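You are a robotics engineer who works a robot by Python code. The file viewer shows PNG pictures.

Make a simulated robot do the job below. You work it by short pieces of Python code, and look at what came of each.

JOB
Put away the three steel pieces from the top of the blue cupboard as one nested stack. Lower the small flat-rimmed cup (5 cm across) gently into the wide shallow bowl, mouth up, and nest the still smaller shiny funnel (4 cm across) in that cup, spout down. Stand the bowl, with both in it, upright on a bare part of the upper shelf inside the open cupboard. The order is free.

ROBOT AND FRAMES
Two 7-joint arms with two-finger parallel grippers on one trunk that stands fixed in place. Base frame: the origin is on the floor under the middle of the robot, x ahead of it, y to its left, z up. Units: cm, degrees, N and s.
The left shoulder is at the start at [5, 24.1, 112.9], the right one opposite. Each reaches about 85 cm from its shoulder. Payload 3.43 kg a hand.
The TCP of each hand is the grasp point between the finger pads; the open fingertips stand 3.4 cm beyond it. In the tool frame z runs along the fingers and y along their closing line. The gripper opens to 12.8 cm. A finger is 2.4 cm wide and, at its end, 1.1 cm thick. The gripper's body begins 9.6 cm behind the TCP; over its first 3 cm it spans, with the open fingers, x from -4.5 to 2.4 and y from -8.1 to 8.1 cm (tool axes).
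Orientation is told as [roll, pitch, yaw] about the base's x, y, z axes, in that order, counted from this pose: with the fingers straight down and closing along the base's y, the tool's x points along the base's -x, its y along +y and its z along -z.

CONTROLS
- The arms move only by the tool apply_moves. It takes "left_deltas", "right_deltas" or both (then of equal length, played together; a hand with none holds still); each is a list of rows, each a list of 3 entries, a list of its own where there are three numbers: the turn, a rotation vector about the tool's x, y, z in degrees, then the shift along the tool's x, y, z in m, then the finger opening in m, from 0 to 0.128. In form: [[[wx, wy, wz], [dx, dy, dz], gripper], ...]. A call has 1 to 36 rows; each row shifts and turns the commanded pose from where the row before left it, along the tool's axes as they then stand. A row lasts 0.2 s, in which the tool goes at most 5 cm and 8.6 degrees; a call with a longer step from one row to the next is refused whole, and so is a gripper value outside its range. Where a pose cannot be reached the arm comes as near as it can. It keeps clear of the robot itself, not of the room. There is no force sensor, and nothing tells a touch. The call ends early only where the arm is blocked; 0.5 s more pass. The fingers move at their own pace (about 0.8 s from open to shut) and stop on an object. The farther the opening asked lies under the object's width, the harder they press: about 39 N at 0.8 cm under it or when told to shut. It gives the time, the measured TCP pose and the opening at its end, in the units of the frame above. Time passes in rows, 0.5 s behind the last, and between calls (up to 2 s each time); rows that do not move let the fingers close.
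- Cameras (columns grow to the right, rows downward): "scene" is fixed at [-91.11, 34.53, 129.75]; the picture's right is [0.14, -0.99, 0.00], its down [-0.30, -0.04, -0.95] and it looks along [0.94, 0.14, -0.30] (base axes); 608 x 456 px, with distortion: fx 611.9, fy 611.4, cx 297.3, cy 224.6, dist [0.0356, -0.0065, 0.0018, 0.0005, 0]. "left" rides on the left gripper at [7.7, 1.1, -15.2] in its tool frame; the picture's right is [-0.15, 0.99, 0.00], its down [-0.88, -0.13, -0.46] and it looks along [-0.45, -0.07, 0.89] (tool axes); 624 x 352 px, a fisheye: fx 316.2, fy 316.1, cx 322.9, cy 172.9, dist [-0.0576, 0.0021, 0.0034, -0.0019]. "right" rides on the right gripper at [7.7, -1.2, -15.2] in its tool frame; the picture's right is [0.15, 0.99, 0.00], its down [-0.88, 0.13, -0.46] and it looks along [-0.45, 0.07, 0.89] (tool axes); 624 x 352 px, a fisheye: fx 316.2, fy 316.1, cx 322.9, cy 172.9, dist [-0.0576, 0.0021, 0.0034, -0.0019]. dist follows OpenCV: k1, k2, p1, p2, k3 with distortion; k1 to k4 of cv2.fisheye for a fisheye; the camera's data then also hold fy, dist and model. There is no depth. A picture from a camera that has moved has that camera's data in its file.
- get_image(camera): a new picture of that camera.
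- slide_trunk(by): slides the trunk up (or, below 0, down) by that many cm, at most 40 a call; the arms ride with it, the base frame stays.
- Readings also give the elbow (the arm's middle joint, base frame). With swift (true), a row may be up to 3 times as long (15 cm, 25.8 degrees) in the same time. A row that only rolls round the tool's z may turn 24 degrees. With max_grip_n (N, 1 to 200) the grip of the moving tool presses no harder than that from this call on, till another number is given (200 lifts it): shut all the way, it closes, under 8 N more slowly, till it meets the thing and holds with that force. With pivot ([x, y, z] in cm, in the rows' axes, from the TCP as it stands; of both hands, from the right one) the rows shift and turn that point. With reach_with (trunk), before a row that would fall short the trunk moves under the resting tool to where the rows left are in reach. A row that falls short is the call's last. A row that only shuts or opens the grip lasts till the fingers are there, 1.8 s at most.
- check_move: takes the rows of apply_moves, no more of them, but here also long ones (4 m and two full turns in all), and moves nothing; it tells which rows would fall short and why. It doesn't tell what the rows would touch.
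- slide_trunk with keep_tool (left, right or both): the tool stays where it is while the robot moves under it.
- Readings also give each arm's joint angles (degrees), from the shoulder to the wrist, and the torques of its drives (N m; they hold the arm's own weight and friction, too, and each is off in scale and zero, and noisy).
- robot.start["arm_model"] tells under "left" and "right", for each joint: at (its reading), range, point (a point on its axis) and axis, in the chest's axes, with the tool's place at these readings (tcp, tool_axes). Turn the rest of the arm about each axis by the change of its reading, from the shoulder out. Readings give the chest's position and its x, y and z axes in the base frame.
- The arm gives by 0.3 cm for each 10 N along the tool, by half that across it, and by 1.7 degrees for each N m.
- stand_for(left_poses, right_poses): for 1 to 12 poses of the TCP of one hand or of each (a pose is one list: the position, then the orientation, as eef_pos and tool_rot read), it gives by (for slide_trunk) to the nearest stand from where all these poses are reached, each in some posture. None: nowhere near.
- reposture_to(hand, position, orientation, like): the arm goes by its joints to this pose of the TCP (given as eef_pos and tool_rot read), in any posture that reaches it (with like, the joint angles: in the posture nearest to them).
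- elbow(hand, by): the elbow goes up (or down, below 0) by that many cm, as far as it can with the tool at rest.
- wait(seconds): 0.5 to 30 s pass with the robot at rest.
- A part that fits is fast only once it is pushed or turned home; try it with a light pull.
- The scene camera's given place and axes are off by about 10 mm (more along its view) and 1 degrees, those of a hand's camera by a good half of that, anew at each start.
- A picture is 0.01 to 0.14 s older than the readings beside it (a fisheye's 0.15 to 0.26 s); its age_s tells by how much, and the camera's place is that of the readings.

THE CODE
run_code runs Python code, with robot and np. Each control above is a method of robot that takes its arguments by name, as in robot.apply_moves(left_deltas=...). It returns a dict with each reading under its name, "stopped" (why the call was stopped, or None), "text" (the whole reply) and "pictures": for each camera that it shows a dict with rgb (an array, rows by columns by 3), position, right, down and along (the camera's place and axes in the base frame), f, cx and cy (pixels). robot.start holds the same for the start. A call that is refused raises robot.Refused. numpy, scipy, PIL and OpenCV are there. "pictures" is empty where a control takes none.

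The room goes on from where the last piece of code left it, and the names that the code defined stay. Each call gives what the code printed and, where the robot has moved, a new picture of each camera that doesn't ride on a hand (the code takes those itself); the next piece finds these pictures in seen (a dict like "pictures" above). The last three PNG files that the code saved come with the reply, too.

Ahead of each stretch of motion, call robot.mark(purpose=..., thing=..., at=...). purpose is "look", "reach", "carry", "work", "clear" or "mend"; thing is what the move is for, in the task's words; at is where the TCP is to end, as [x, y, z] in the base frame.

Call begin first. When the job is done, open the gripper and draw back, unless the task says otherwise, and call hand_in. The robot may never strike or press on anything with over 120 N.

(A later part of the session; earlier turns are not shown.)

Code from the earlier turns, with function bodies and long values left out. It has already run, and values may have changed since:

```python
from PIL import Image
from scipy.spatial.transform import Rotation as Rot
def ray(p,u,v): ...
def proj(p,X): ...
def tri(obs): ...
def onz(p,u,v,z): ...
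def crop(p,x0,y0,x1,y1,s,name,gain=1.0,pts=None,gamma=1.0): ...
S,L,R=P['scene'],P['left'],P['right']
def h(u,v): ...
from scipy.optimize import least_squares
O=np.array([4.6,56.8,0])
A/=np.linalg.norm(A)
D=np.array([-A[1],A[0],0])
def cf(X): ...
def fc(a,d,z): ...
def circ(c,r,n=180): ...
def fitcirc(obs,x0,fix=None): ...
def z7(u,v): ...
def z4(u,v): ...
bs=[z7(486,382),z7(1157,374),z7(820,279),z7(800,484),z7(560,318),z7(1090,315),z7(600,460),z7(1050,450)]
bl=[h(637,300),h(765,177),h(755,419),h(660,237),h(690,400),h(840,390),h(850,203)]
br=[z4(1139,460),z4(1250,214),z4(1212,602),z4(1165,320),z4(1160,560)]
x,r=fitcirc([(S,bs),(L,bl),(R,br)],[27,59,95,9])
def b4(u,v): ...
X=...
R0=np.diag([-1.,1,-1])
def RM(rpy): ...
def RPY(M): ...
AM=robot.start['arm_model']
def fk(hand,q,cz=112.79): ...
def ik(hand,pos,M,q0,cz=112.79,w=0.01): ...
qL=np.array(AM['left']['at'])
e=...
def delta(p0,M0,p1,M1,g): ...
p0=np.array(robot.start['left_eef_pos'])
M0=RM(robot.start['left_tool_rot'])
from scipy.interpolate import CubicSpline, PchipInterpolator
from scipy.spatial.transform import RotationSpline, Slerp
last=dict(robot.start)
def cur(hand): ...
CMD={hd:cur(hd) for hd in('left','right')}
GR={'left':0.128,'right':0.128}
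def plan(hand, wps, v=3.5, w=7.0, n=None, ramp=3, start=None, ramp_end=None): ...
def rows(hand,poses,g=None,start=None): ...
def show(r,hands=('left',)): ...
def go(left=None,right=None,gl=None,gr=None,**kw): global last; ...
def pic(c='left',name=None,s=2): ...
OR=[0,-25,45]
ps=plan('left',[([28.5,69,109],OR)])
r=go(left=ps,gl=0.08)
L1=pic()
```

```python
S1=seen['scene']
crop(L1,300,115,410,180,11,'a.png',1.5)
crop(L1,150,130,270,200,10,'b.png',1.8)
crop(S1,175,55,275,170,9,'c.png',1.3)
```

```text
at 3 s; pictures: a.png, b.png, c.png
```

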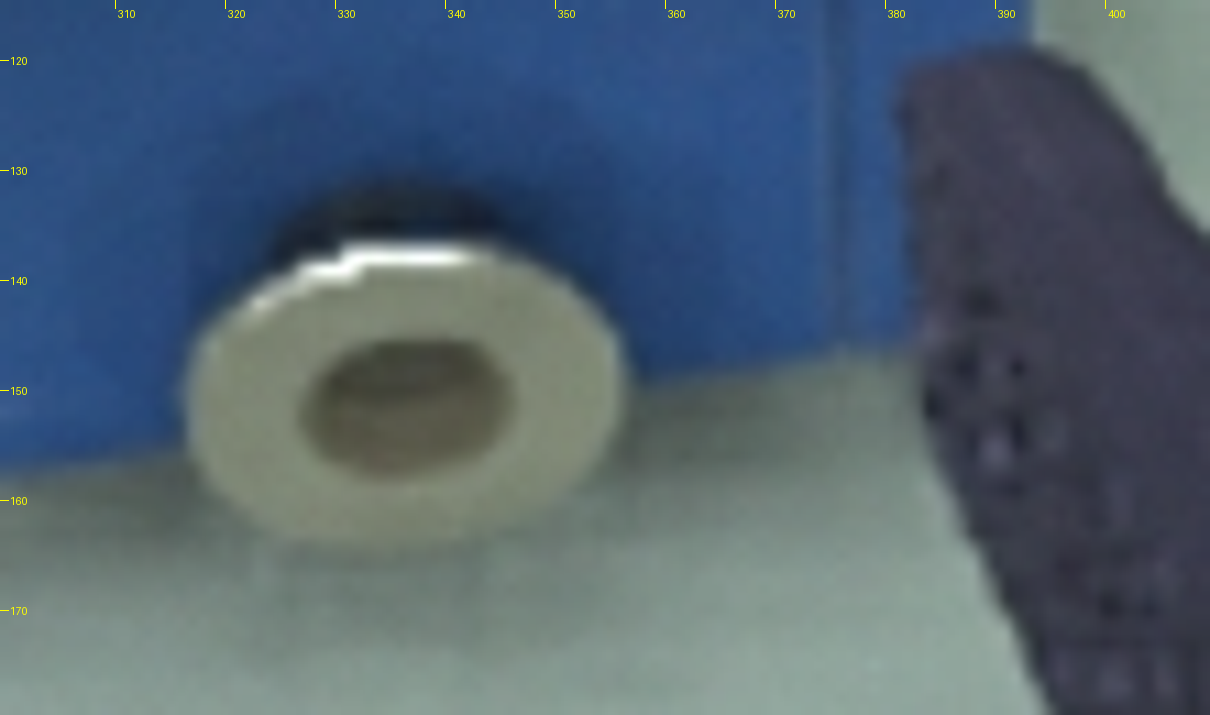

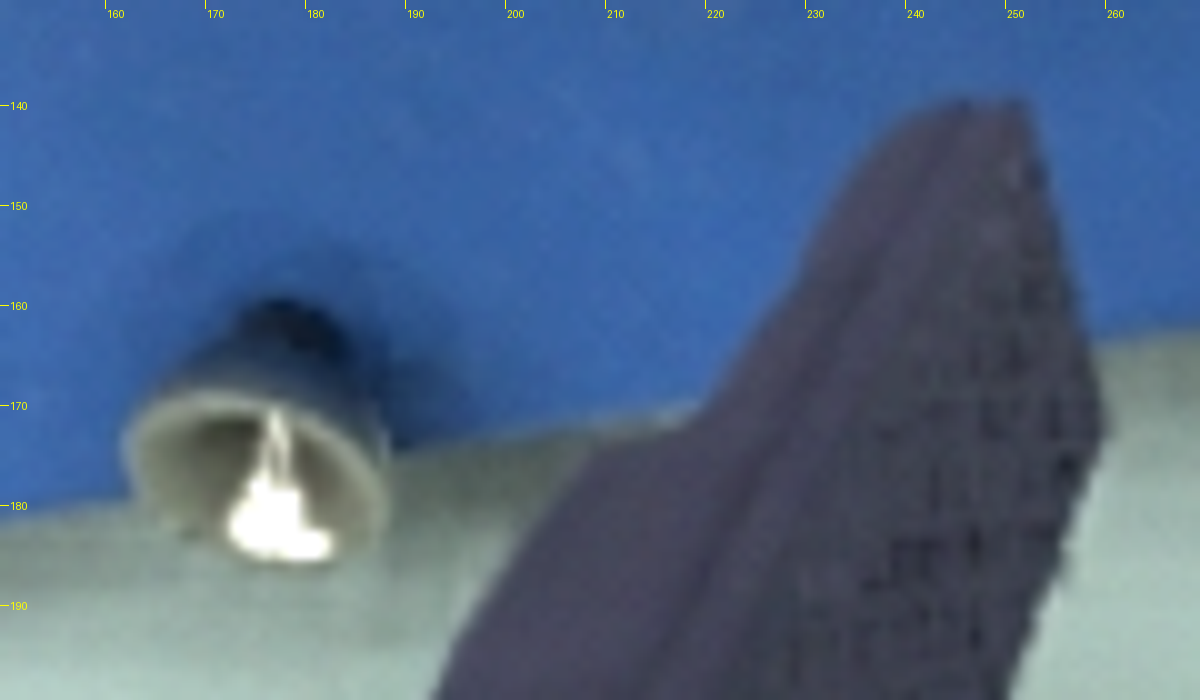

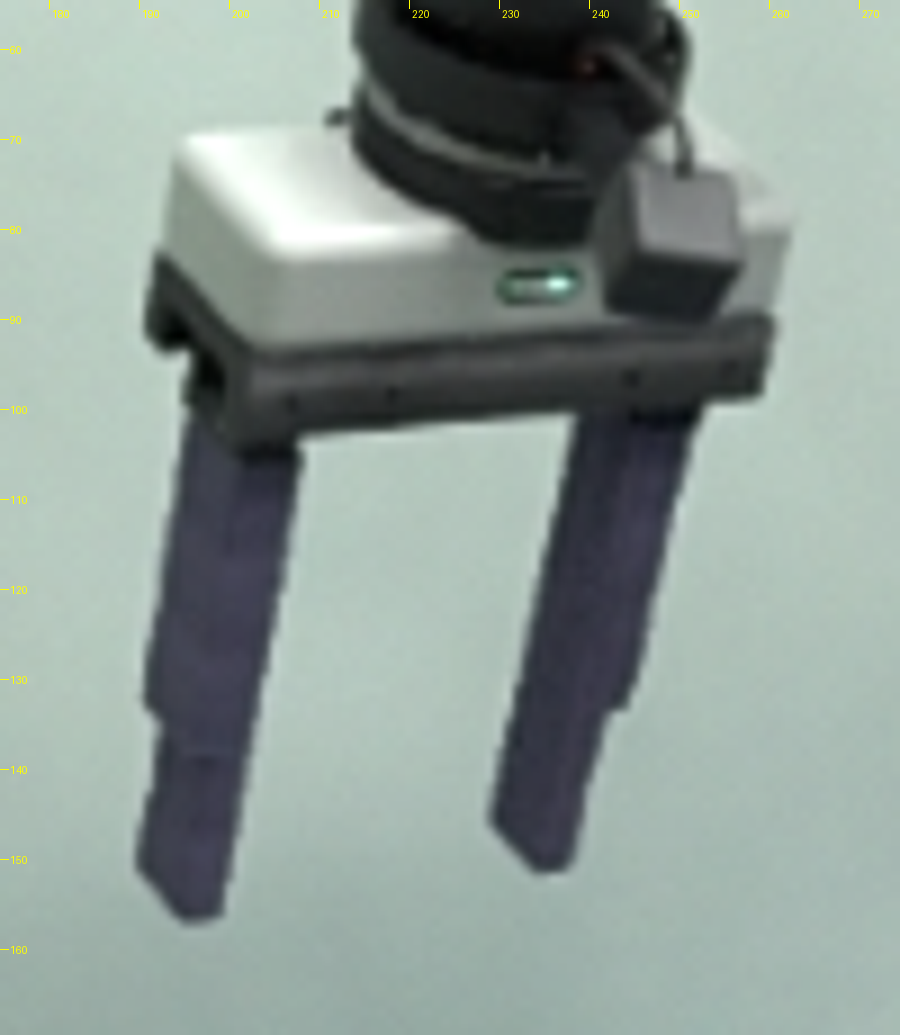

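```python
def tips(tcp,w):
    p,M=tcp;return np.array([p+M@np.array([x,y*w/2,3.4]) for y in(-1,1) for x in(1.2,-1.2)])
print(proj(L1,tips(L1['tcp'],8)), proj(L,tips(L['tcp'],12.8)))
print(proj(S1,tips(L1['tcp'],8)), proj(S,tips(L['tcp'],12.8)))
for p in (L,L1):
    t,M=p['tcp'];print(M.T@(p['position']-t),[np.round(M.T@p[k],4).tolist() for k in('right','down','along')])
crop(L,180,100,480,200,4,'a.png',1.6,pts=proj(L,tips(L['tcp'],12.8)))
crop(L1,0,100,420,220,3,'b.png',1.6,pts=proj(L1,tips(L1['tcp'],8)))
crop(L,200,0,400,60,6,'c.png',1.6)
```

```text
[[257.86 141.62]
 [265.97 174.73]
 [383.71 124.34]
 [386.21 159.02]] [[221.6  145.49]
 [230.95 177.41]
 [417.72 117.85]
 [418.88 152.23]]
[[229.42 155.29]
 [223.93 149.03]
 [194.98 159.9 ]
 [189.66 153.36]] [[328.45 110.96]
 [329.77 109.26]
 [253.87 109.52]
 [256.75 107.88]]
[  7.58   1.31 -15.14] [[-0.1474, 0.9891, 0.0008], [-0.8808, -0.131, -0.4549], [-0.4499, -0.0678, 0.8906]]
[  7.75   1.15 -15.04] [[-0.1445, 0.9895, 0.0008], [-0.8804, -0.1283, -0.4565], [-0.4517, -0.0668, 0.8897]]
at 3 s; pictures: a.png, b.png, c.png
```

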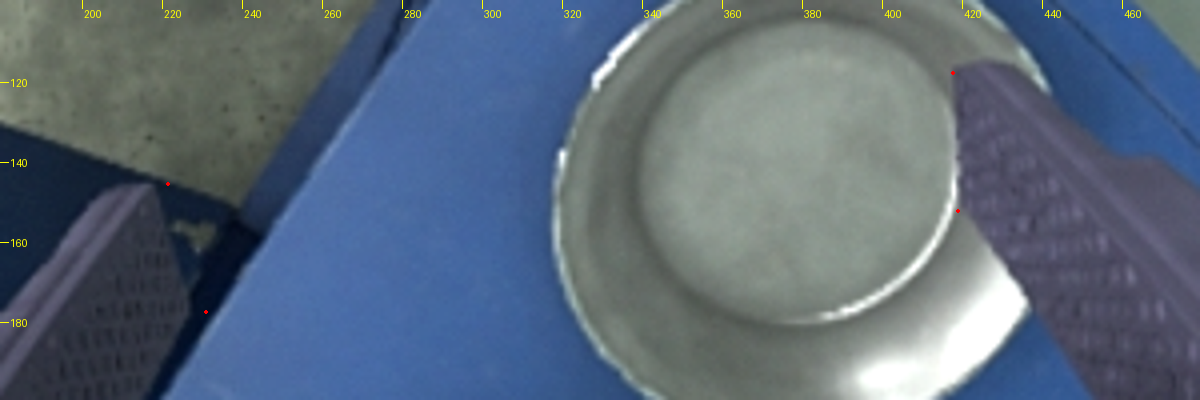

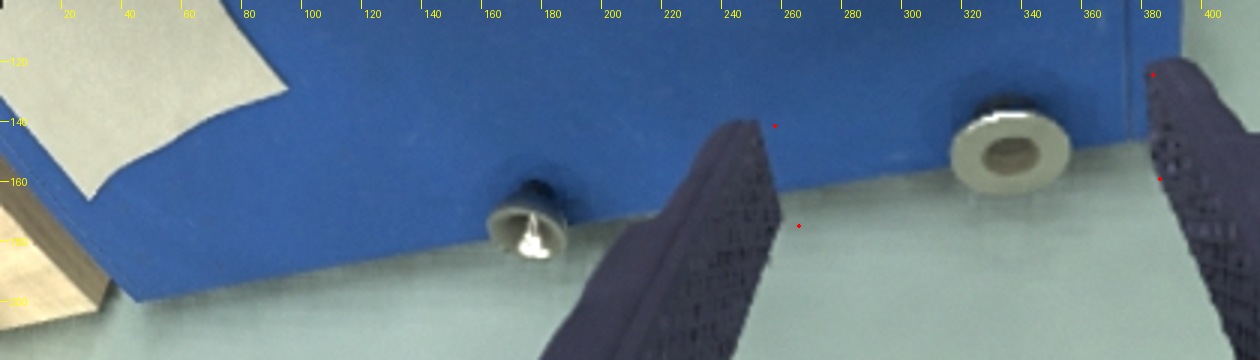

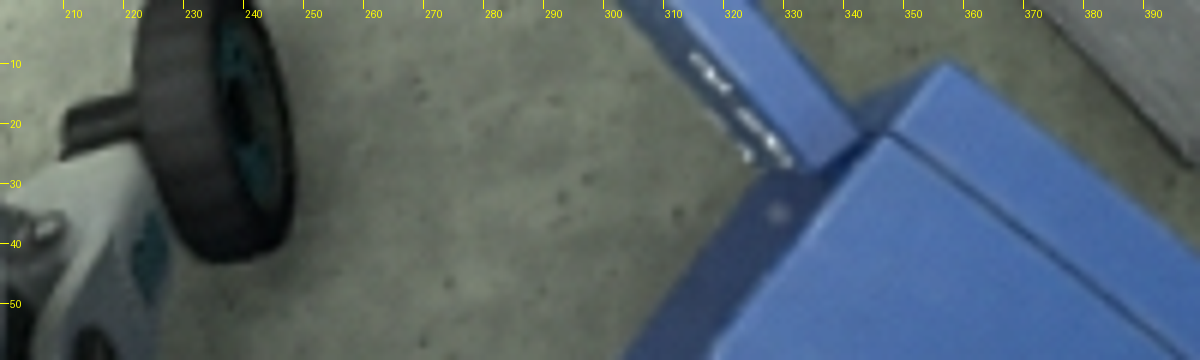

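```python
def zz(x0,y0,s): return lambda u,v:(x0+u/s-.5,y0+v/s-.5)
from scipy.ndimage import map_coordinates
# nominal mount
CM=np.array([7.7,1.1,-15.2]); ax=np.array([[-0.146,0.9893,0.0008],[-0.8806,-0.1297,-0.4557],[-0.4508,-0.0673,0.8901]]).T
u_,_,vt=np.linalg.svd(ax); CR=u_@vt
def camR(p):
    a=np.array([p['right'],p['down'],p['along']]).T;u_,_,vt=np.linalg.svd(a);return u_@vt
def toolest(p):
    t,M=p['tcp'];M2=camR(p)@CR.T;Mm=Rot.from_matrix([M,M2]).mean().as_matrix()
    return (t+(p['position']-M2@CM))/2,Mm
def withpose(p,pos,Rc):
    q=dict(p);q['position']=pos;q['right'],q['down'],q['along']=Rc.T;return q
FR={'L':L,'L1':L1}
par={'mt':np.zeros(3),'mr':np.zeros(3),'St':np.zeros(3),'Sr':np.zeros(3),'Rt':np.zeros(3),'Rr':np.zeros(3),
 'box':np.array([4.6,56.8,-44.6,75,43.5,90.6]),'bowl':np.array([25.5,57.9,3.9,9.75]),'bfl':np.array([0.3,6.3]),
 'cup':np.array([39.5,80,2.2,2.5]),'fun':np.array([56.5,63.7,2.8,2.0]),'cl':np.array([56.2,48.9,39.5,29.7,59.1,13,75,32.])}
pri={'mt':0.35,'mr':0.45,'St':1.0,'Sr':0.8,'Rt':0.4,'Rr':0.5}
def addframe(n,p):
    FR[n]=p;par[n+'t']=np.zeros(3);par[n+'r']=np.zeros(3);pri[n+'t']=0.05;pri[n+'r']=0.08
for n in list(FR): addframe(n,FR[n])
def rv(x): return Rot.from_rotvec(np.radians(x)).as_matrix()
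_te={}
def tool(n,P):
    if n not in _te:_te[n]=toolest(FR[n])
    t,M=_te[n];return t+P[n+'t'],rv(P[n+'r'])@M
def cam(n,P):
    if n=='S':return withpose(S,S['position']+P['St'],rv(P['Sr'])@camR(S))
    if n=='R':return withpose(R,R['position']+P['Rt'],rv(P['Rr'])@camR(R))
    t,M=tool(n,P);return withpose(FR[n],t+M@(CM+P['mt']),M@rv(P['mr'])@CR)
def boxp(P,a,d,dz=0):
    b=P['box'];c,s=np.cos(np.radians(b[2])),np.sin(np.radians(b[2]))
    return np.array([b[0]+a*b[3]*c-d*b[4]*s,b[1]+a*b[3]*s+d*b[4]*c,b[5]+dz])
def tipp(n,w,x,y): return lambda P:(lambda t,M:t+M@np.array([x*1.2,y*w/2,3.4]))(*tool(n,P))
def clo(i): return lambda P:np.r_[P['cl'][2*i:2*i+2],P['box'][5]+0.1]
def bx(a,d): return lambda P:boxp(P,a,d)
def cc(k): return lambda P:(np.r_[P[k][:2],P['box'][5]+P[k][2]],P[k][3])
bfl=lambda P:(np.r_[P['bowl'][:2],P['box'][5]+P['bfl'][0]],P['bfl'][1])
a11=zz(300,115,11);b10=zz(150,130,10);c9=zz(175,55,9);a4=zz(180,100,4);b3=zz(0,100,3);c6=zz(200,0,6);c5=zz(300,70,5);s10=zz(160,170,10)
PT=[('S',bx(0,0),b4(77,287),.6),('S',bx(0,1),h(290,424),.6),('S',bx(1,1),h(764,337),.8),('S',bx(1,0),h(1022,405),1),
 ('L',bx(0,0),c6(947,60),.6),('L',bx(0,1),c5(1147,528),.6),('L1',bx(1,1),b3(137,302),.6),('R',bx(1,0),h(600,432),.8),
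 ('S',clo(0),h(648,390),1),('R',clo(0),z4(909,912),.6),('L1',clo(0),b3(289,89),.6),
 ('S',clo(1),h(809,437),.8),('R',clo(1),z4(724,529),.6),('L',clo(1),h(467,465),.6),
 ('S',clo(2),h(944,396),1),('R',clo(2),z4(211,919),.6),('S',clo(3),h(781,357),1),('L1',clo(3),b3(89,200),.6),
 ('L',tipp('L',12.8,1,-1),a4(153,184),1),('L',tipp('L',12.8,-1,-1),a4(190,307),1),('L',tipp('L',12.8,1,1),c5(589,234),1),('L',tipp('L',12.8,-1,1),c5(597,405),1.5),
 ('L1',tipp('L1',8,1,-1),b10(1027,96),1),('L1',tipp('L1',8,-1,-1),b10(1106,425),1),('L1',tipp('L1',8,1,1),a11(897,72),1),('L1',tipp('L1',8,-1,1),a11(925,425),1.5),
 ('S',tipp('L1',8,1,1),c9(222,916),.7),('S',tipp('L1',8,1,-1),c9(535,872),.7),('S',tipp('L1',8,-1,-1),c9(487,820),.7),
 ('S',tipp('L',12.8,1,1),h(522,215),.7),('S',tipp('L',12.8,1,-1),h(667,219),.7)]
CI=[('S',cc('bowl'),bs,.7),('L',cc('bowl'),[c5(91,410),c5(430,91),c5(400,702),c5(140,245),c5(170,612),c5(600,630),c5(640,170)],.5),('R',cc('bowl'),br,.8),
 ('L1',cc('bowl'),[h(252,0),h(300,61),h(445,117),h(580,84),h(662,0),h(370,102)],.7),
 ('L',bfl,[c5(200,370),c5(410,172),c5(390,556),c5(560,470),c5(260,230)],.8),('L1',bfl,[h(380,0),h(460,25),h(545,0)],1.),
 ('L1',cc('cup'),[a11(183,405),a11(628,380),a11(400,244),a11(390,548),a11(560,492),a11(240,505),a11(570,285),a11(235,305)],.5),
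 ('S',cc('cup'),[s10(92,295),s10(322,285),s10(205,257),s10(205,325)],.7),
 ('L1',cc('fun'),[b10(122,445),b10(225,390),b10(387,505),b10(300,563),b10(165,515),b10(335,425)],.6),
 ('S',cc('fun'),[s10(970,127),s10(1139,135),s10(1055,104),s10(1055,158)],.7)]
LI=[('L1',bx(0,0),bx(0,1),[h(787,2),h(789,120),h(788,230)],.6),('L1',bx(0,1),bx(1,1),[h(540,326),h(250,375),h(750,293)],.8),
 ('L',bx(0,0),bx(1,0),[h(600,158),h(500,305),h(400,470)],1.2)]
EX=[]
def cres(c,cen,r,pts):
    q=proj(c,circ(cen,r,120));out=[]
    for u in pts:
        i=np.argmin(((q-u)**2).sum(1));a,b,m=q[i-1],q[(i+1)%120],q[i];t=(b-a)/np.linalg.norm(b-a);out.append(t[0]*(u[1]-m[1])-t[1]*(u[0]-m[0]))
    return np.array(out)
def resid(P,verbose=False):
    C={n:cam(n,P) for n in list(FR)+['S','R']};out=[]
    for n,f,uv,s in PT:
        e=proj(C[n],f(P))[0]-uv;out.append(e/s)
        if verbose and np.abs(e).max()>1.2:print('pt',n,np.round(uv),e)
    for n,f,pts,s in CI:
        e=cres(C[n],*f(P),np.array(pts));out.append(e/s)
        if verbose and np.abs(e).max()>1.0:print('ci',n,np.round(pts[0]),e)
    for n,f,g,pts,s in LI:
        a,b=f(P),g(P);o=C[n]['position'];nn=np.cross(a-o,b-o);nn/=np.linalg.norm(nn)
        e=np.array([ray(C[n],*u)[1]@nn*C[n]['f'] for u in pts]);out.append(e/s)
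        if verbose and np.abs(e).max()>1.0:print('li',n,e)
    for k,s in pri.items():out.append(P[k]/s)
    for f in EX:out.append(np.atleast_1d(f(P)))
    return np.concatenate(out)
def solve():
    ks=list(par);sz=np.cumsum([0]+[len(par[k]) for k in ks])
    un=lambda x:{k:x[sz[i]:sz[i+1]] for i,k in enumerate(ks)}
    s=least_squares(lambda x:resid(un(x)),np.concatenate([par[k] for k in ks]),loss='soft_l1',f_scale=1.5,max_nfev=25)
    par.update(un(s.x));sd=un(np.sqrt(np.diag(np.linalg.pinv(s.jac.T@s.jac))))
    resid(par,True)
    for k in ks:
        if k[:-1] not in FR:print(k,par[k],'+-',sd[k])
solve()
```

```text
pt S [324. 195.] [-1.58 -0.09]
pt L [419. 150.] [-1.36  0.38]
pt L1 [381. 121.] [-1.61 -0.65]
pt L1 [384. 153.] [-1.3   2.38]
pt S [199. 156.] [ 1.24 -0.12]
pt S [261. 107.] [-1.87 -0.38]
ci L1 [126.  -0.] [-0.14 -1.37  0.87  2.04 -0.82 -0.64]
li L1 [-0.57 -1.65  1.06]
li L [2.7  1.53 0.16]
mt [-0.27  0.12  0.21] +- [0.07 0.07 0.1 ]
mr [-0.59  0.02  0.  ] +- [0.15 0.19 0.16]
St [-0.5  -0.04  0.95] +- [0.51 0.41 0.32]
Sr [-0.28  0.68  0.5 ] +- [0.15 0.14 0.2 ]
Rt [-0.32  0.03  0.15] +- [0.32 0.29 0.33]
Rr [0.64 0.25 0.01] +- [0.33 0.33 0.23]
box [  4.67  57.55 -44.71  75.04  45.02  89.68] +- [0.12 0.11 0.18 0.42 0.23 0.16]
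bowl [25.67 58.62  4.22  9.77] +- [0.12 0.08 0.11 0.04]
bfl [0.51 6.51] +- [0.21 0.06]
cup [40.14 82.01  2.16  2.63] +- [0.21 0.2  0.2  0.04]
fun [56.82 65.38  2.56  2.09] +- [0.44 0.16 0.26 0.05]
cl [56.53 50.67 39.37 30.51 59.57 13.7  76.88 33.93] +- [0.27 0.18 0.21 0.16 0.39 0.25 0.47 0.29]
at 3 s; pictures: none, as the robot has not moved
```

```python
def grasp(c,rpy,dz,dx=0,dy=0): M=RM(rpy);return np.array(c)-M@np.array([dx,dy,dz])
cup=cc('cup')(par)[0];fun=cc('fun')(par)[0]
for pit in(-20,-25,-30,-35):
    o=[0,pit,45.3];g=grasp(cup,o,2.1);g2=grasp(fun,o,2.7)
    print(pit,g,robot.check_move(left_deltas=[delta(*CMD['left'],g,RM(o),.08)])['text'],robot.stand_for(left_poses=[list(g)+o])['text'],ik('left',g,RM(o),np.array(last['left_joint angles']))[0])
    print(pit,g2,robot.check_move(left_deltas=[delta(*CMD['left'],g2,RM(o),.08)])['text'],robot.stand_for(left_poses=[list(g2)+o])['text'],ik('left',g2,RM(o),np.array(last['left_joint angles']))[0])
```

```text
-20 [39.63 81.5  93.81] every row is in reach by: None [ 98.23  43.08  93.13  35.64  90.69  73.19 145.06]
-20 [56.17 64.73 94.77] every row is in reach by: 0.0 [ 95.47  14.08  90.48  47.35  90.6   73.07 163.04]
-25 [39.51 81.38 93.74] every row is in reach by: 0.0 [ 99.59  37.54  95.62  48.48  93.74  67.78 136.19]
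-25 [56.01 64.57 94.68] every row is in reach by: 0.0 [ 95.55   8.68  92.14  57.88  93.31  67.19 156.92]
-30 [39.4  81.26 93.66] every row is in reach by: 0.0 [100.77  33.83  97.83  57.87  98.31  63.   128.14]
-30 [55.87 64.42 94.57] every row is in reach by: 0.0 [ 95.64   4.34  93.93  66.32  97.06  61.4  151.15]
-35 [39.29 81.15 93.56] every row is in reach by: 0.0 [101.61  31.14  99.88  65.39 104.42  59.1  120.04]
-35 [55.73 64.28 94.45] every row is in reach by: 0.0 [ 95.7    0.73  95.9   73.39 101.99  55.81 145.16]
at 3 s; pictures: scene
```

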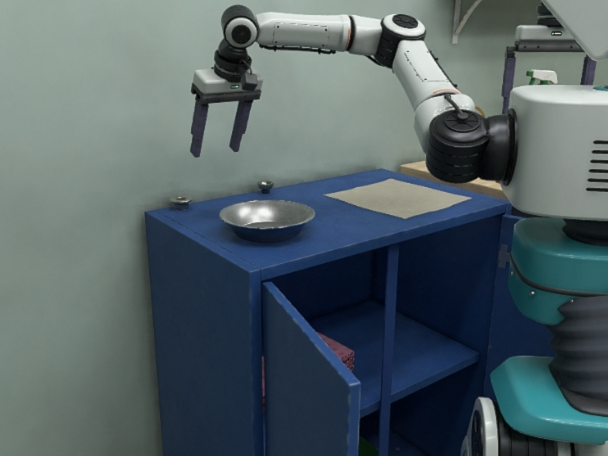

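```python
OR=[0,-25,45.3]
r=go(left=plan('left',[(grasp(cup,OR,2.1+5),OR)],v=3))
L2=pic()
crop(L2,230,90,430,220,6,'a.png',1.5)
crop(L2,20,100,220,260,6,'b.png',1.8)
```

```text
left rows 9 pos err [ 0.08  0.01 -0.16] rot err [-0.13  0.01  0.06]
t 4.7 stopped None
left [38.11, 79.88, 98.11] [-0.1, -24.9, 45.4] w 7.99 q [105.6, 33.4, 91.1, 56.3, 91.8, 71.6, 132.8] elbow [28.9, 42.64, 119.55] tq [11.26, -3.54, -5.1, -0.95, 0.39, -0.33, -0.16]
chest [-0.0, 0.03, 112.77]
at 5 s; pictures: scene, left.png, a.png, b.png
```

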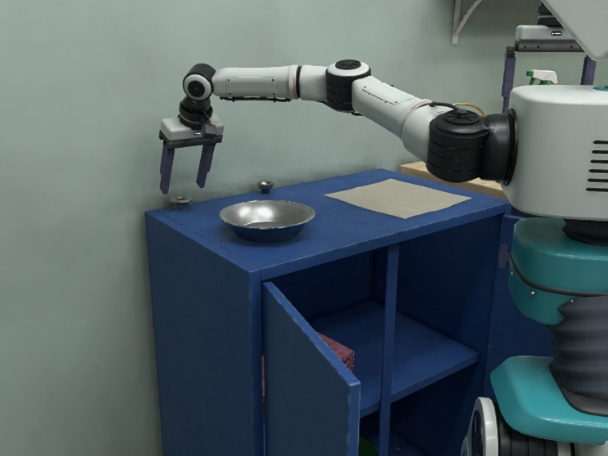

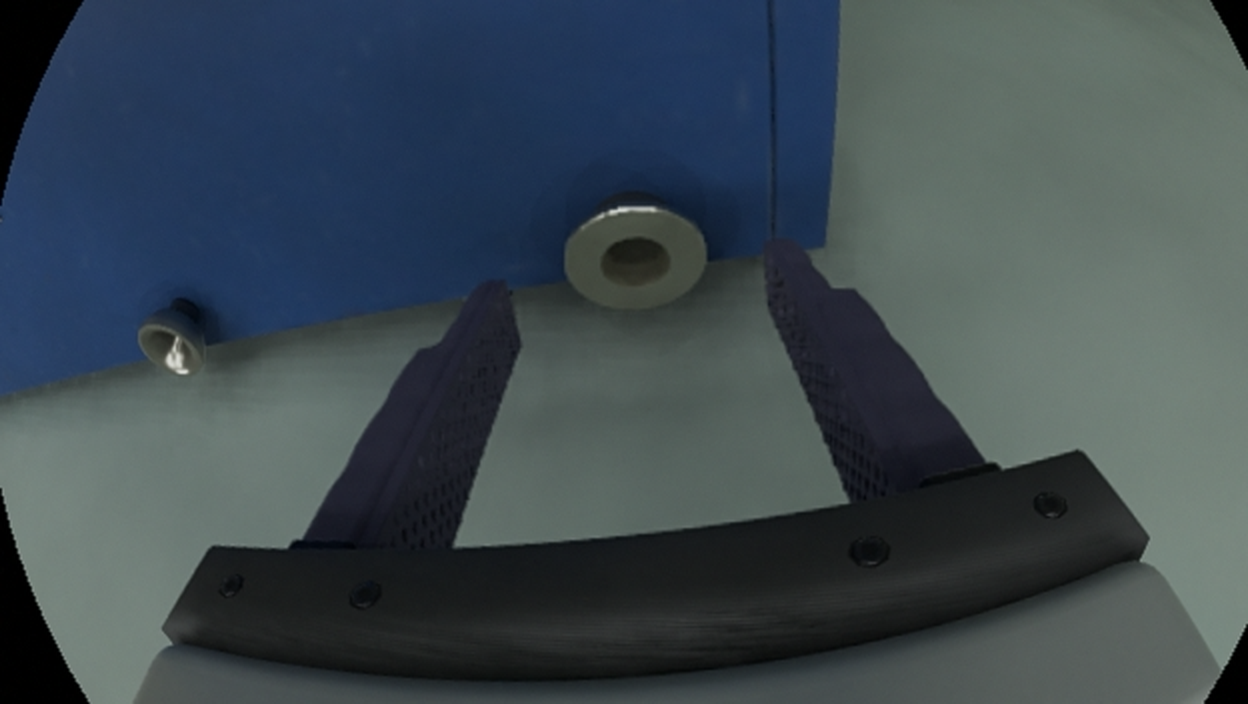

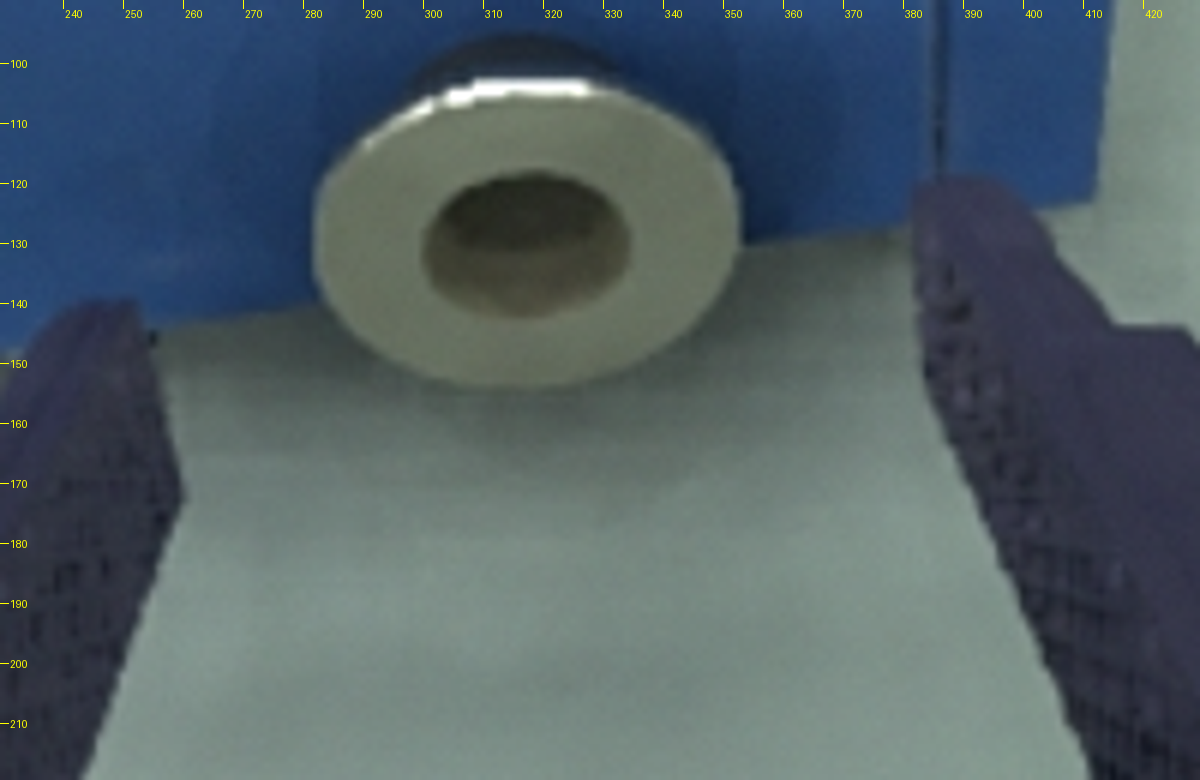

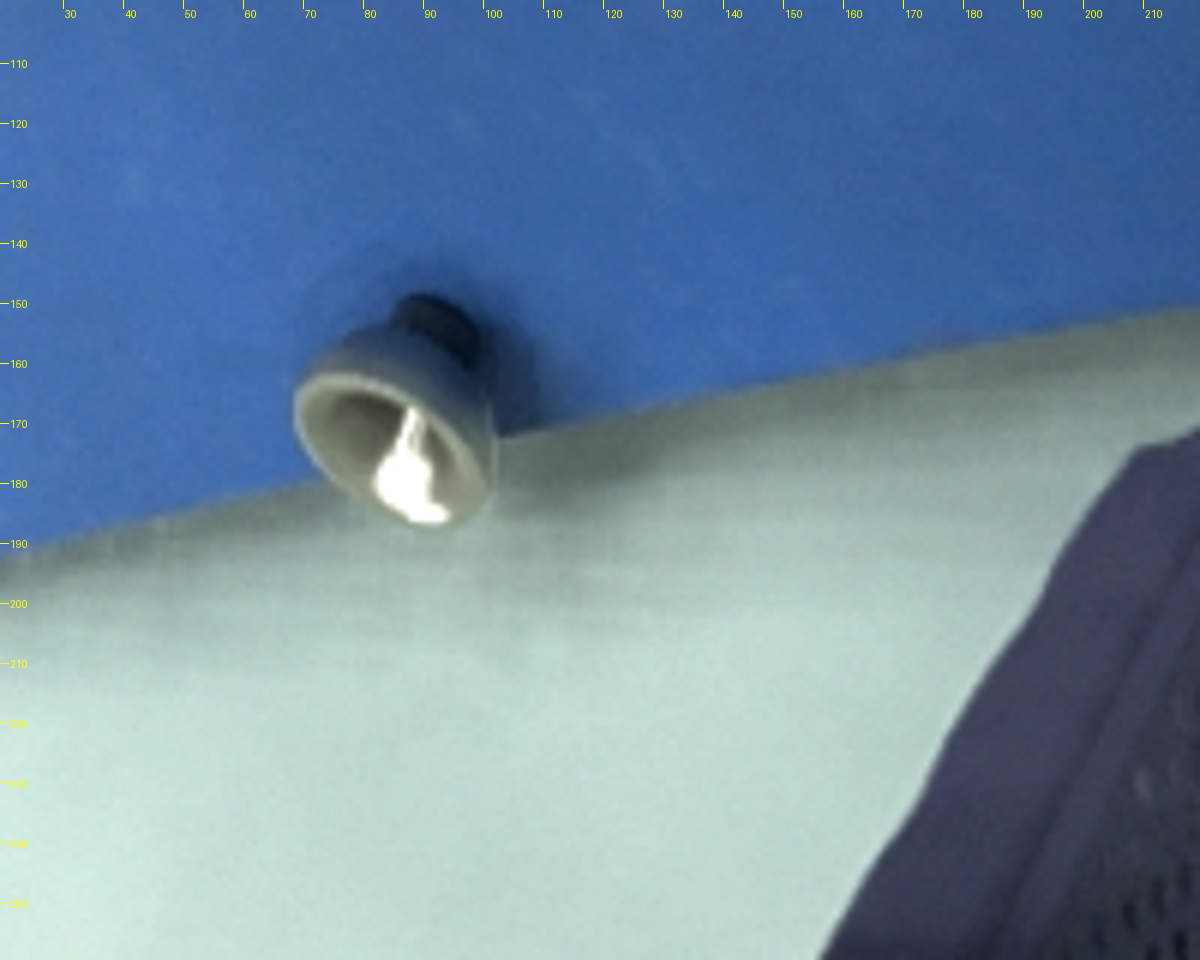

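```python
addframe('L2',L2)
a6=zz(230,90,6);b6=zz(20,100,6)
par['cin']=np.array([1.27]);par['cb']=np.array([1.7]);par['fb']=np.array([1.0])
cin=lambda P:(cc('cup')(P)[0],P['cin'][0])
cbase=lambda P:(np.r_[P['cup'][:2],P['box'][5]],P['cb'][0])
fbase=lambda P:(np.r_[P['fun'][:2],P['box'][5]],P['fb'][0])
PT+=[('L2',bx(0,1),a6(1097,204),.5)]
CI+=[('L2',cc('cup'),[a6(312,240),a6(742,220),a6(530,82),a6(520,389),a6(375,345),a6(680,333),a6(690,123),a6(365,140)],.5),
('L2',cin,[a6(421,248),a6(632,240),a6(530,170),a6(522,319)],.4),('L1',cin,[a11(299,413),a11(514,398),a11(420,338),a11(395,478)],.4),
('L2',cc('fun'),[b6(293,408),b6(340,372),b6(494,485),b6(440,528),b6(340,486),b6(440,408)],.5),
('L2',cbase,[a6(520,33),a6(425,72),a6(610,60)],.7),('L1',cbase,[a11(400,180),a11(300,213),a11(490,210)],.7),
('S',cbase,[s10(210,402),s10(140,375),s10(287,375)],.7),
('L2',fbase,[b6(420,292),b6(394,310),b6(470,318)],.6),('L1',fbase,[b10(280,298),b10(238,320),b10(335,322)],.6),('S',fbase,[s10(1055,240),s10(1013,226),s10(1099,226)],.7)]
LI+=[('L2',bx(0,0),bx(0,1),[h(840,2),a6(1113,20),a6(1100,170)],.6),('L2',bx(0,1),bx(1,1),[a6(250,316),a6(800,239),b6(60,547),b6(700,396),b6(1100,324)],.6)]
solve()
cup=cc('cup')(par)[0];fun=cc('fun')(par)[0]
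t,M=tool('L2',par);print(cup,M.T@(cup-t))
```

```text
pt S [324. 195.] [-1.56 -0.1 ]
pt L [419. 150.] [-1.3   0.31]
pt L1 [381. 121.] [-1.57 -0.68]
pt L1 [384. 153.] [-1.25  2.34]
pt S [199. 156.] [ 1.32 -0.11]
pt S [261. 107.] [-1.88 -0.32]
ci L1 [126.  -0.] [-0.28 -1.47  0.83  2.01 -0.85 -0.7 ]
li L1 [-0.39 -1.53  1.26]
li L [2.7  1.47 0.03]
mt [-0.24  0.13  0.23] +- [0.06 0.06 0.09]
mr [-0.6  -0.07  0.05] +- [0.12 0.15 0.13]
St [-0.52  0.07  0.94] +- [0.42 0.35 0.28]
Sr [-0.29  0.67  0.44] +- [0.12 0.12 0.16]
Rt [-0.33  0.    0.15] +- [0.32 0.28 0.32]
Rr [ 0.66  0.26 -0.05] +- [0.32 0.33 0.22]
box [  4.72  57.58 -44.81  75.04  45.09  89.69] +- [0.11 0.1  0.14 0.34 0.14 0.12]
bowl [25.71 58.62  4.21  9.77] +- [0.1  0.06 0.09 0.04]
bfl [0.51 6.51] +- [0.21 0.06]
cup [40.32 82.1   2.09  2.64] +- [0.12 0.11 0.1  0.02]
fun [56.84 65.34  2.58  2.12] +- [0.18 0.1  0.07 0.03]
cl [56.56 50.63 39.38 30.49 59.54 13.64 76.88 33.87] +- [0.21 0.14 0.18 0.14 0.34 0.22 0.39 0.25]
cin [1.28] +- [0.02]
cb [1.68] +- [0.08]
fb [1.05] +- [0.06]
[40.32 82.1  91.78] [-0.18 -0.1   7.06]
at 5 s; pictures: none, as the robot has not moved
```

```python
g=grasp(cup,OR,2.25)+np.array([-0.04,-0.02,0.1])
ps=plan('left',[(g,OR)],v=1.6,ramp=2)
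r=go(left=ps,gl=0.07)
r=go(left=[CMD['left']],gl=0.0,max_grip_n=15)
L3=pic()
crop(L3,230,90,430,220,6,'a.png',1.5)
```

```text
left rows 5 pos err [ 0.03  0.09 -0.04] rot err [-0.13  0.01  0.06]
t 6.0 stopped None
left [39.65, 81.49, 93.88] [-0.1, -24.9, 45.4] w 6.98 q [99.7, 37.9, 95.8, 47.5, 93.2, 67.8, 136.9] elbow [28.15, 44.71, 116.48] tq [11.49, -2.2, -4.64, -0.62, 0.36, -0.36, -0.19]
chest [-0.0, 0.02, 112.77]
left rows 1 pos err [ 0.14 -0.03 -0.09] rot err [-0.13  0.01  0.06]
t 7.6 stopped None
left [39.76, 81.37, 93.83] [-0.1, -24.9, 45.4] w 5.11 q [99.7, 37.8, 95.8, 47.7, 93.2, 67.7, 136.9] elbow [27.94, 44.82, 116.54] tq [11.39, -1.89, -4.75, -1.17, 0.33, -0.24, -0.13]
chest [-0.0, 0.02, 112.77]
at 8 s; pictures: scene, left.png, a.png
```

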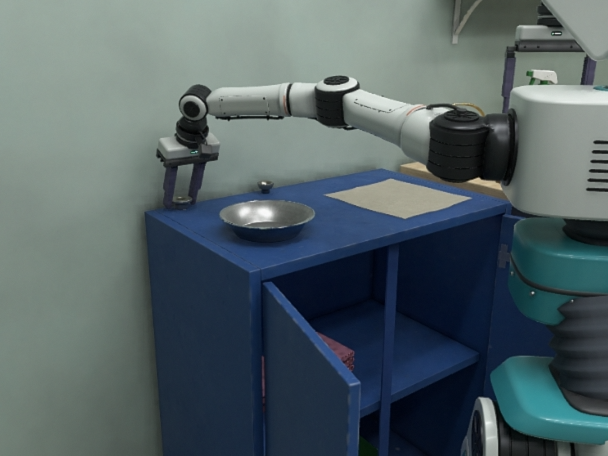

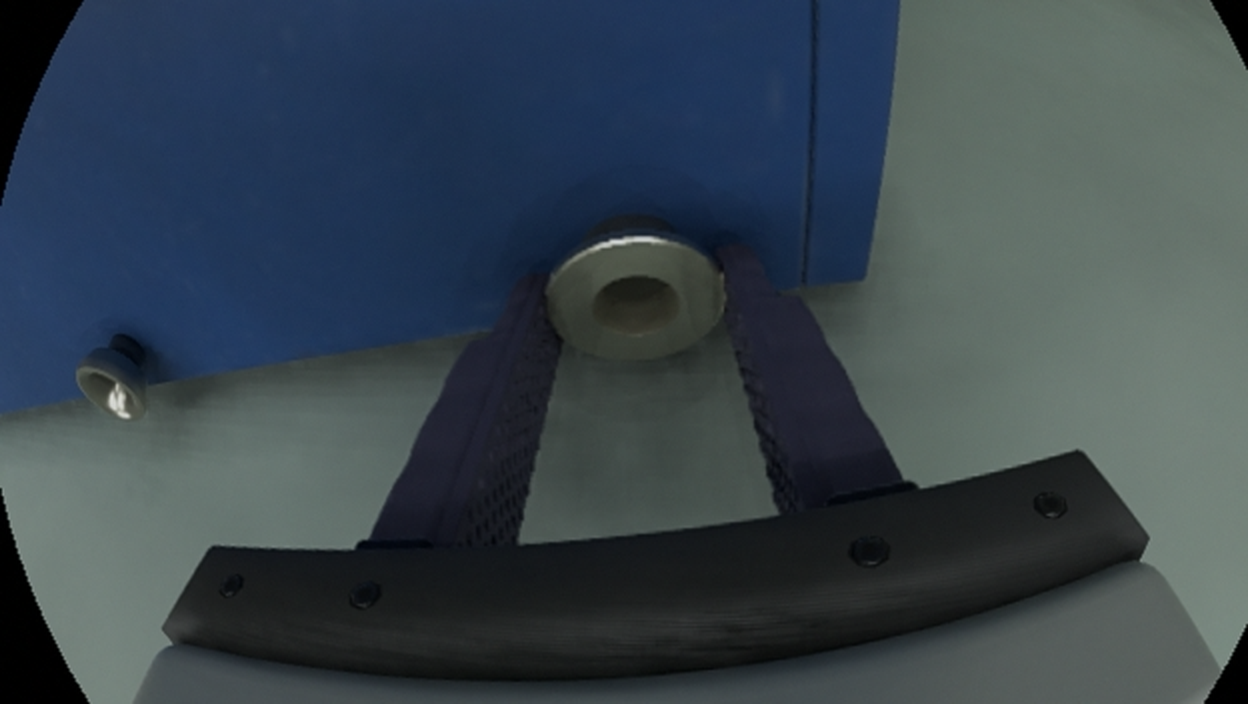

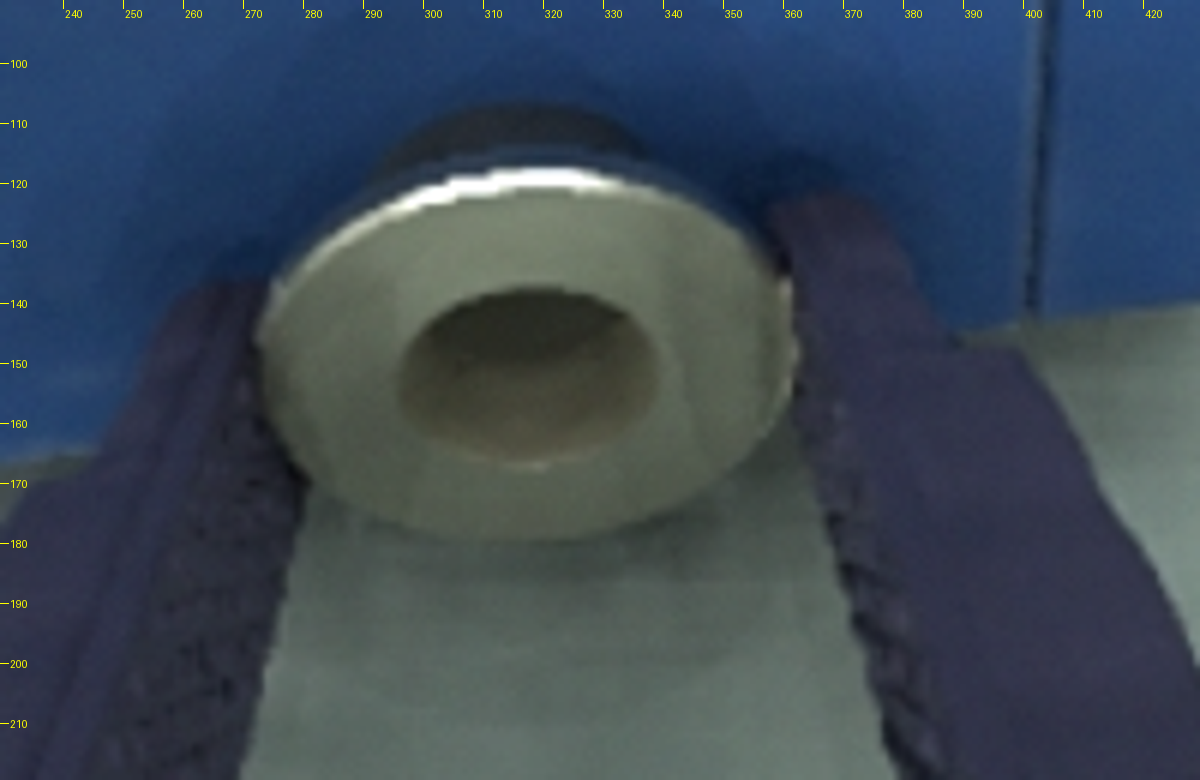

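```python
addframe('L3',L3)
g0=CMD['left'][0].copy(); cup0=cup.copy()
bc=par['bowl'][:2]
tgt=g0+np.r_[bc-cup0[:2],0.3]
print(tgt)
robot.mark(purpose='carry',thing='small flat-rimmed cup',at=[float(x) for x in tgt])
up=np.array([0,0,1.])
dirn=(tgt-g0)*[1,1,0]
ps=plan('left',[(g0+0.04*dirn+3.5*up,OR),(g0+0.3*dirn+7.5*up,OR),(g0+0.7*dirn+7.8*up,OR),(g0+0.96*dirn+5.2*up,OR),(tgt+2.6*up,OR)],v=3.0)
print(robot.check_move(left_deltas=rows('left',ps))['text'])
r=go(left=ps)
L4=pic()
crop(L4,230,90,430,220,6,'a.png',1.2)
crop(seen['scene'],200,150,340,260,8,'b.png',1.3)
```

```text
[25.   57.92 94.22]
every row is in reach
left rows 15 pos err [-0.01  0.02  0.04] rot err [-0.  0.  0.]
t 11.5 stopped None
left [24.99, 57.94, 96.86] [0.0, -25.0, 45.3] w 0.0 q [111.3, -0.2, 89.5, 128.3, 98.3, 74.8, 92.8] elbow [33.74, 26.06, 123.99] tq [10.09, -2.45, -5.79, -1.67, 0.39, 0.04, -0.11]
chest [-0.0, 0.02, 112.77]
at 12 s; pictures: scene, left.png, a.png, b.png
```

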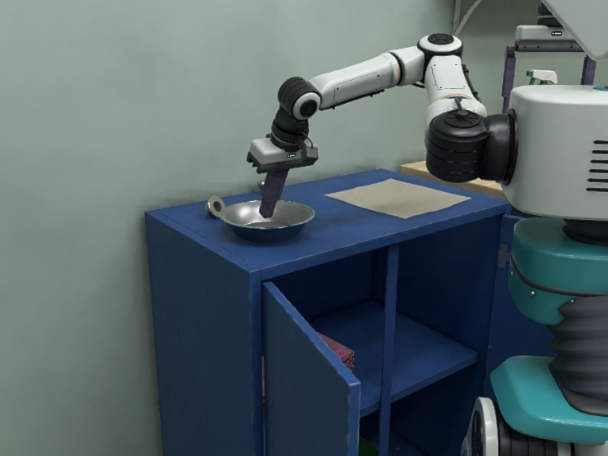

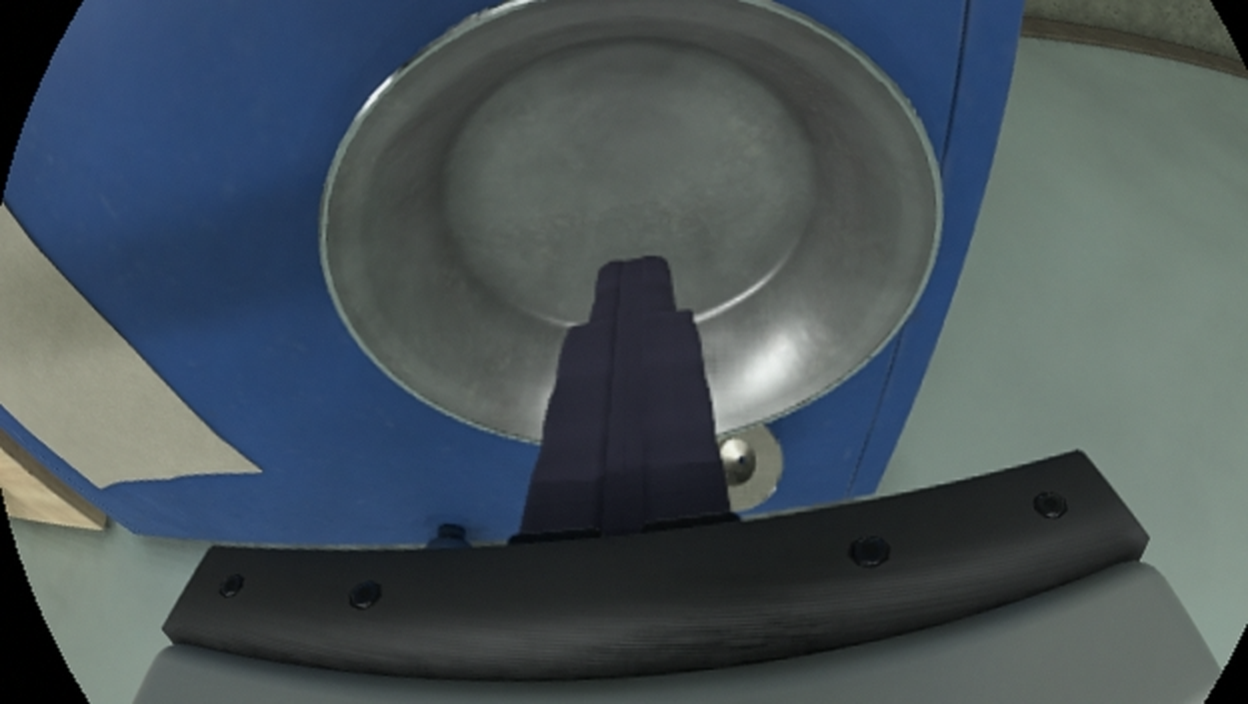

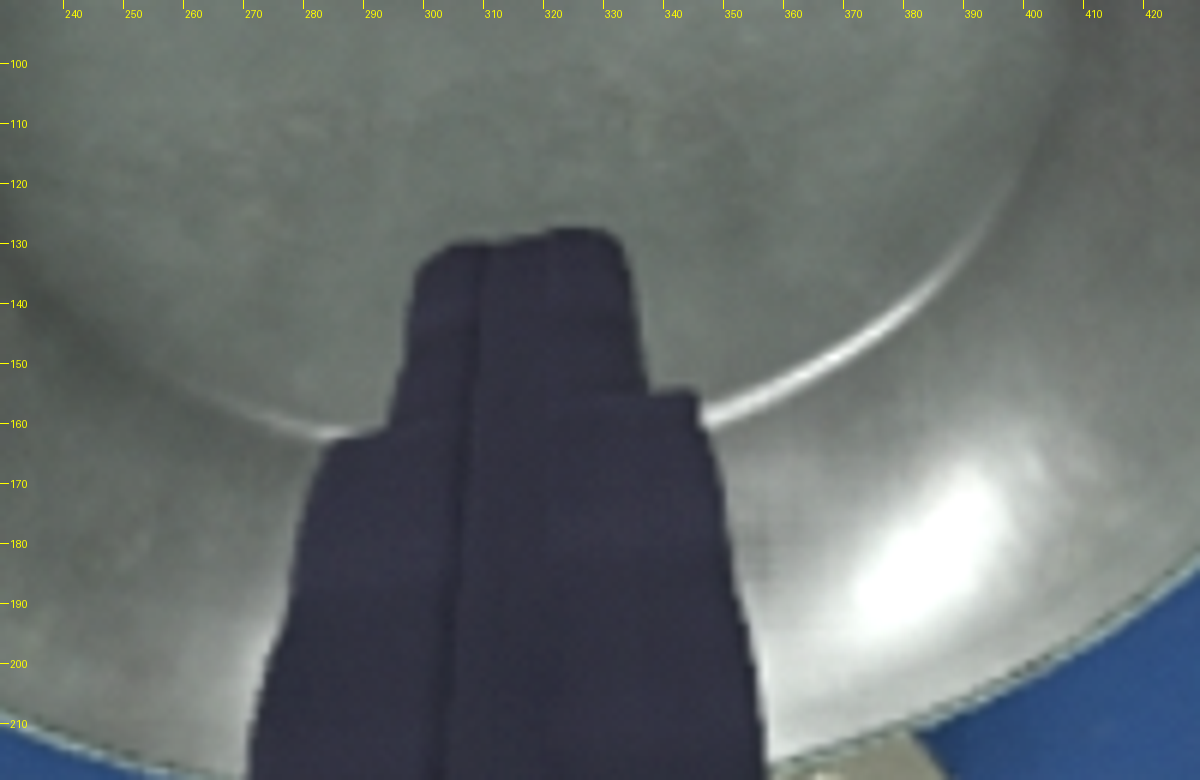

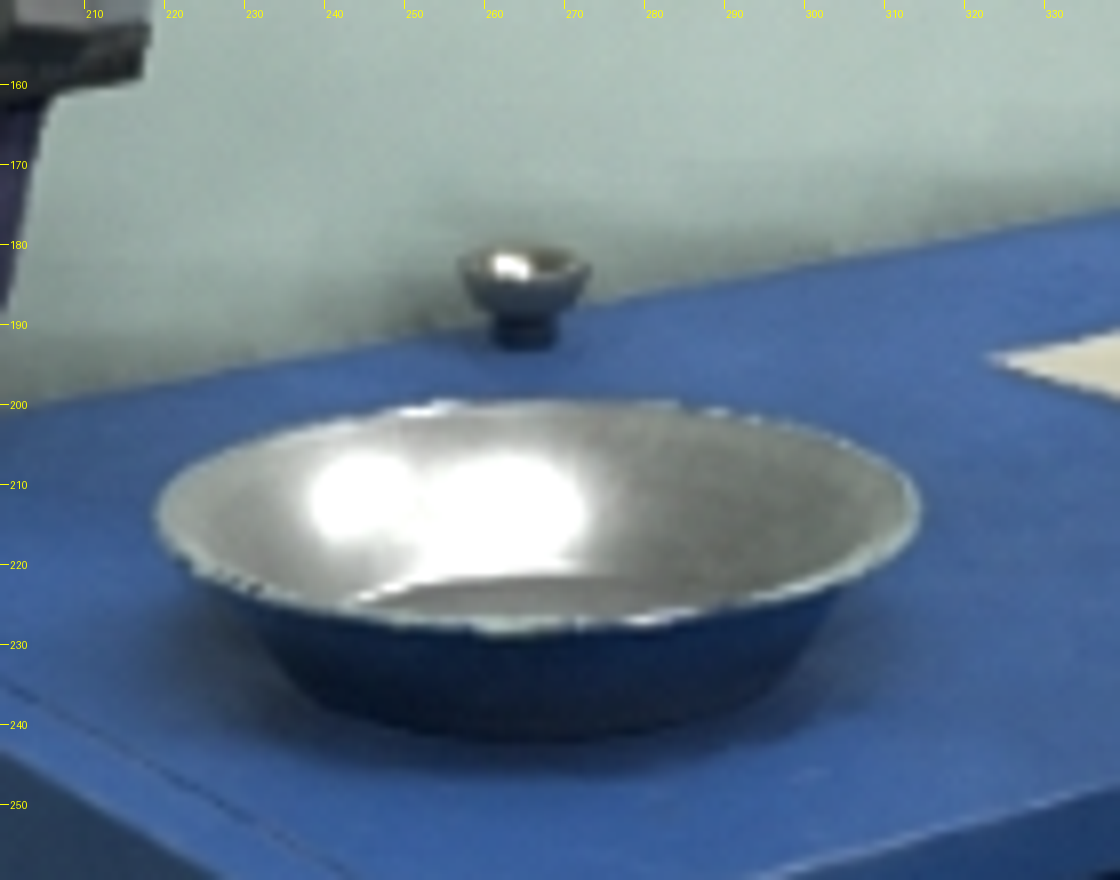

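```python
S4=pic('scene');L4b=pic()
crop(S4,185,180,255,230,16,'a.png',1.3)
crop(L4b,330,190,430,270,12,'b.png',1.3)
print(np.abs(L4b['rgb'][200:260,350:400].astype(int)-L4['rgb'][200:260,350:400]).mean())
```

```text
15.598222222222223
at 12 s; pictures: left.png, a.png, b.png
```

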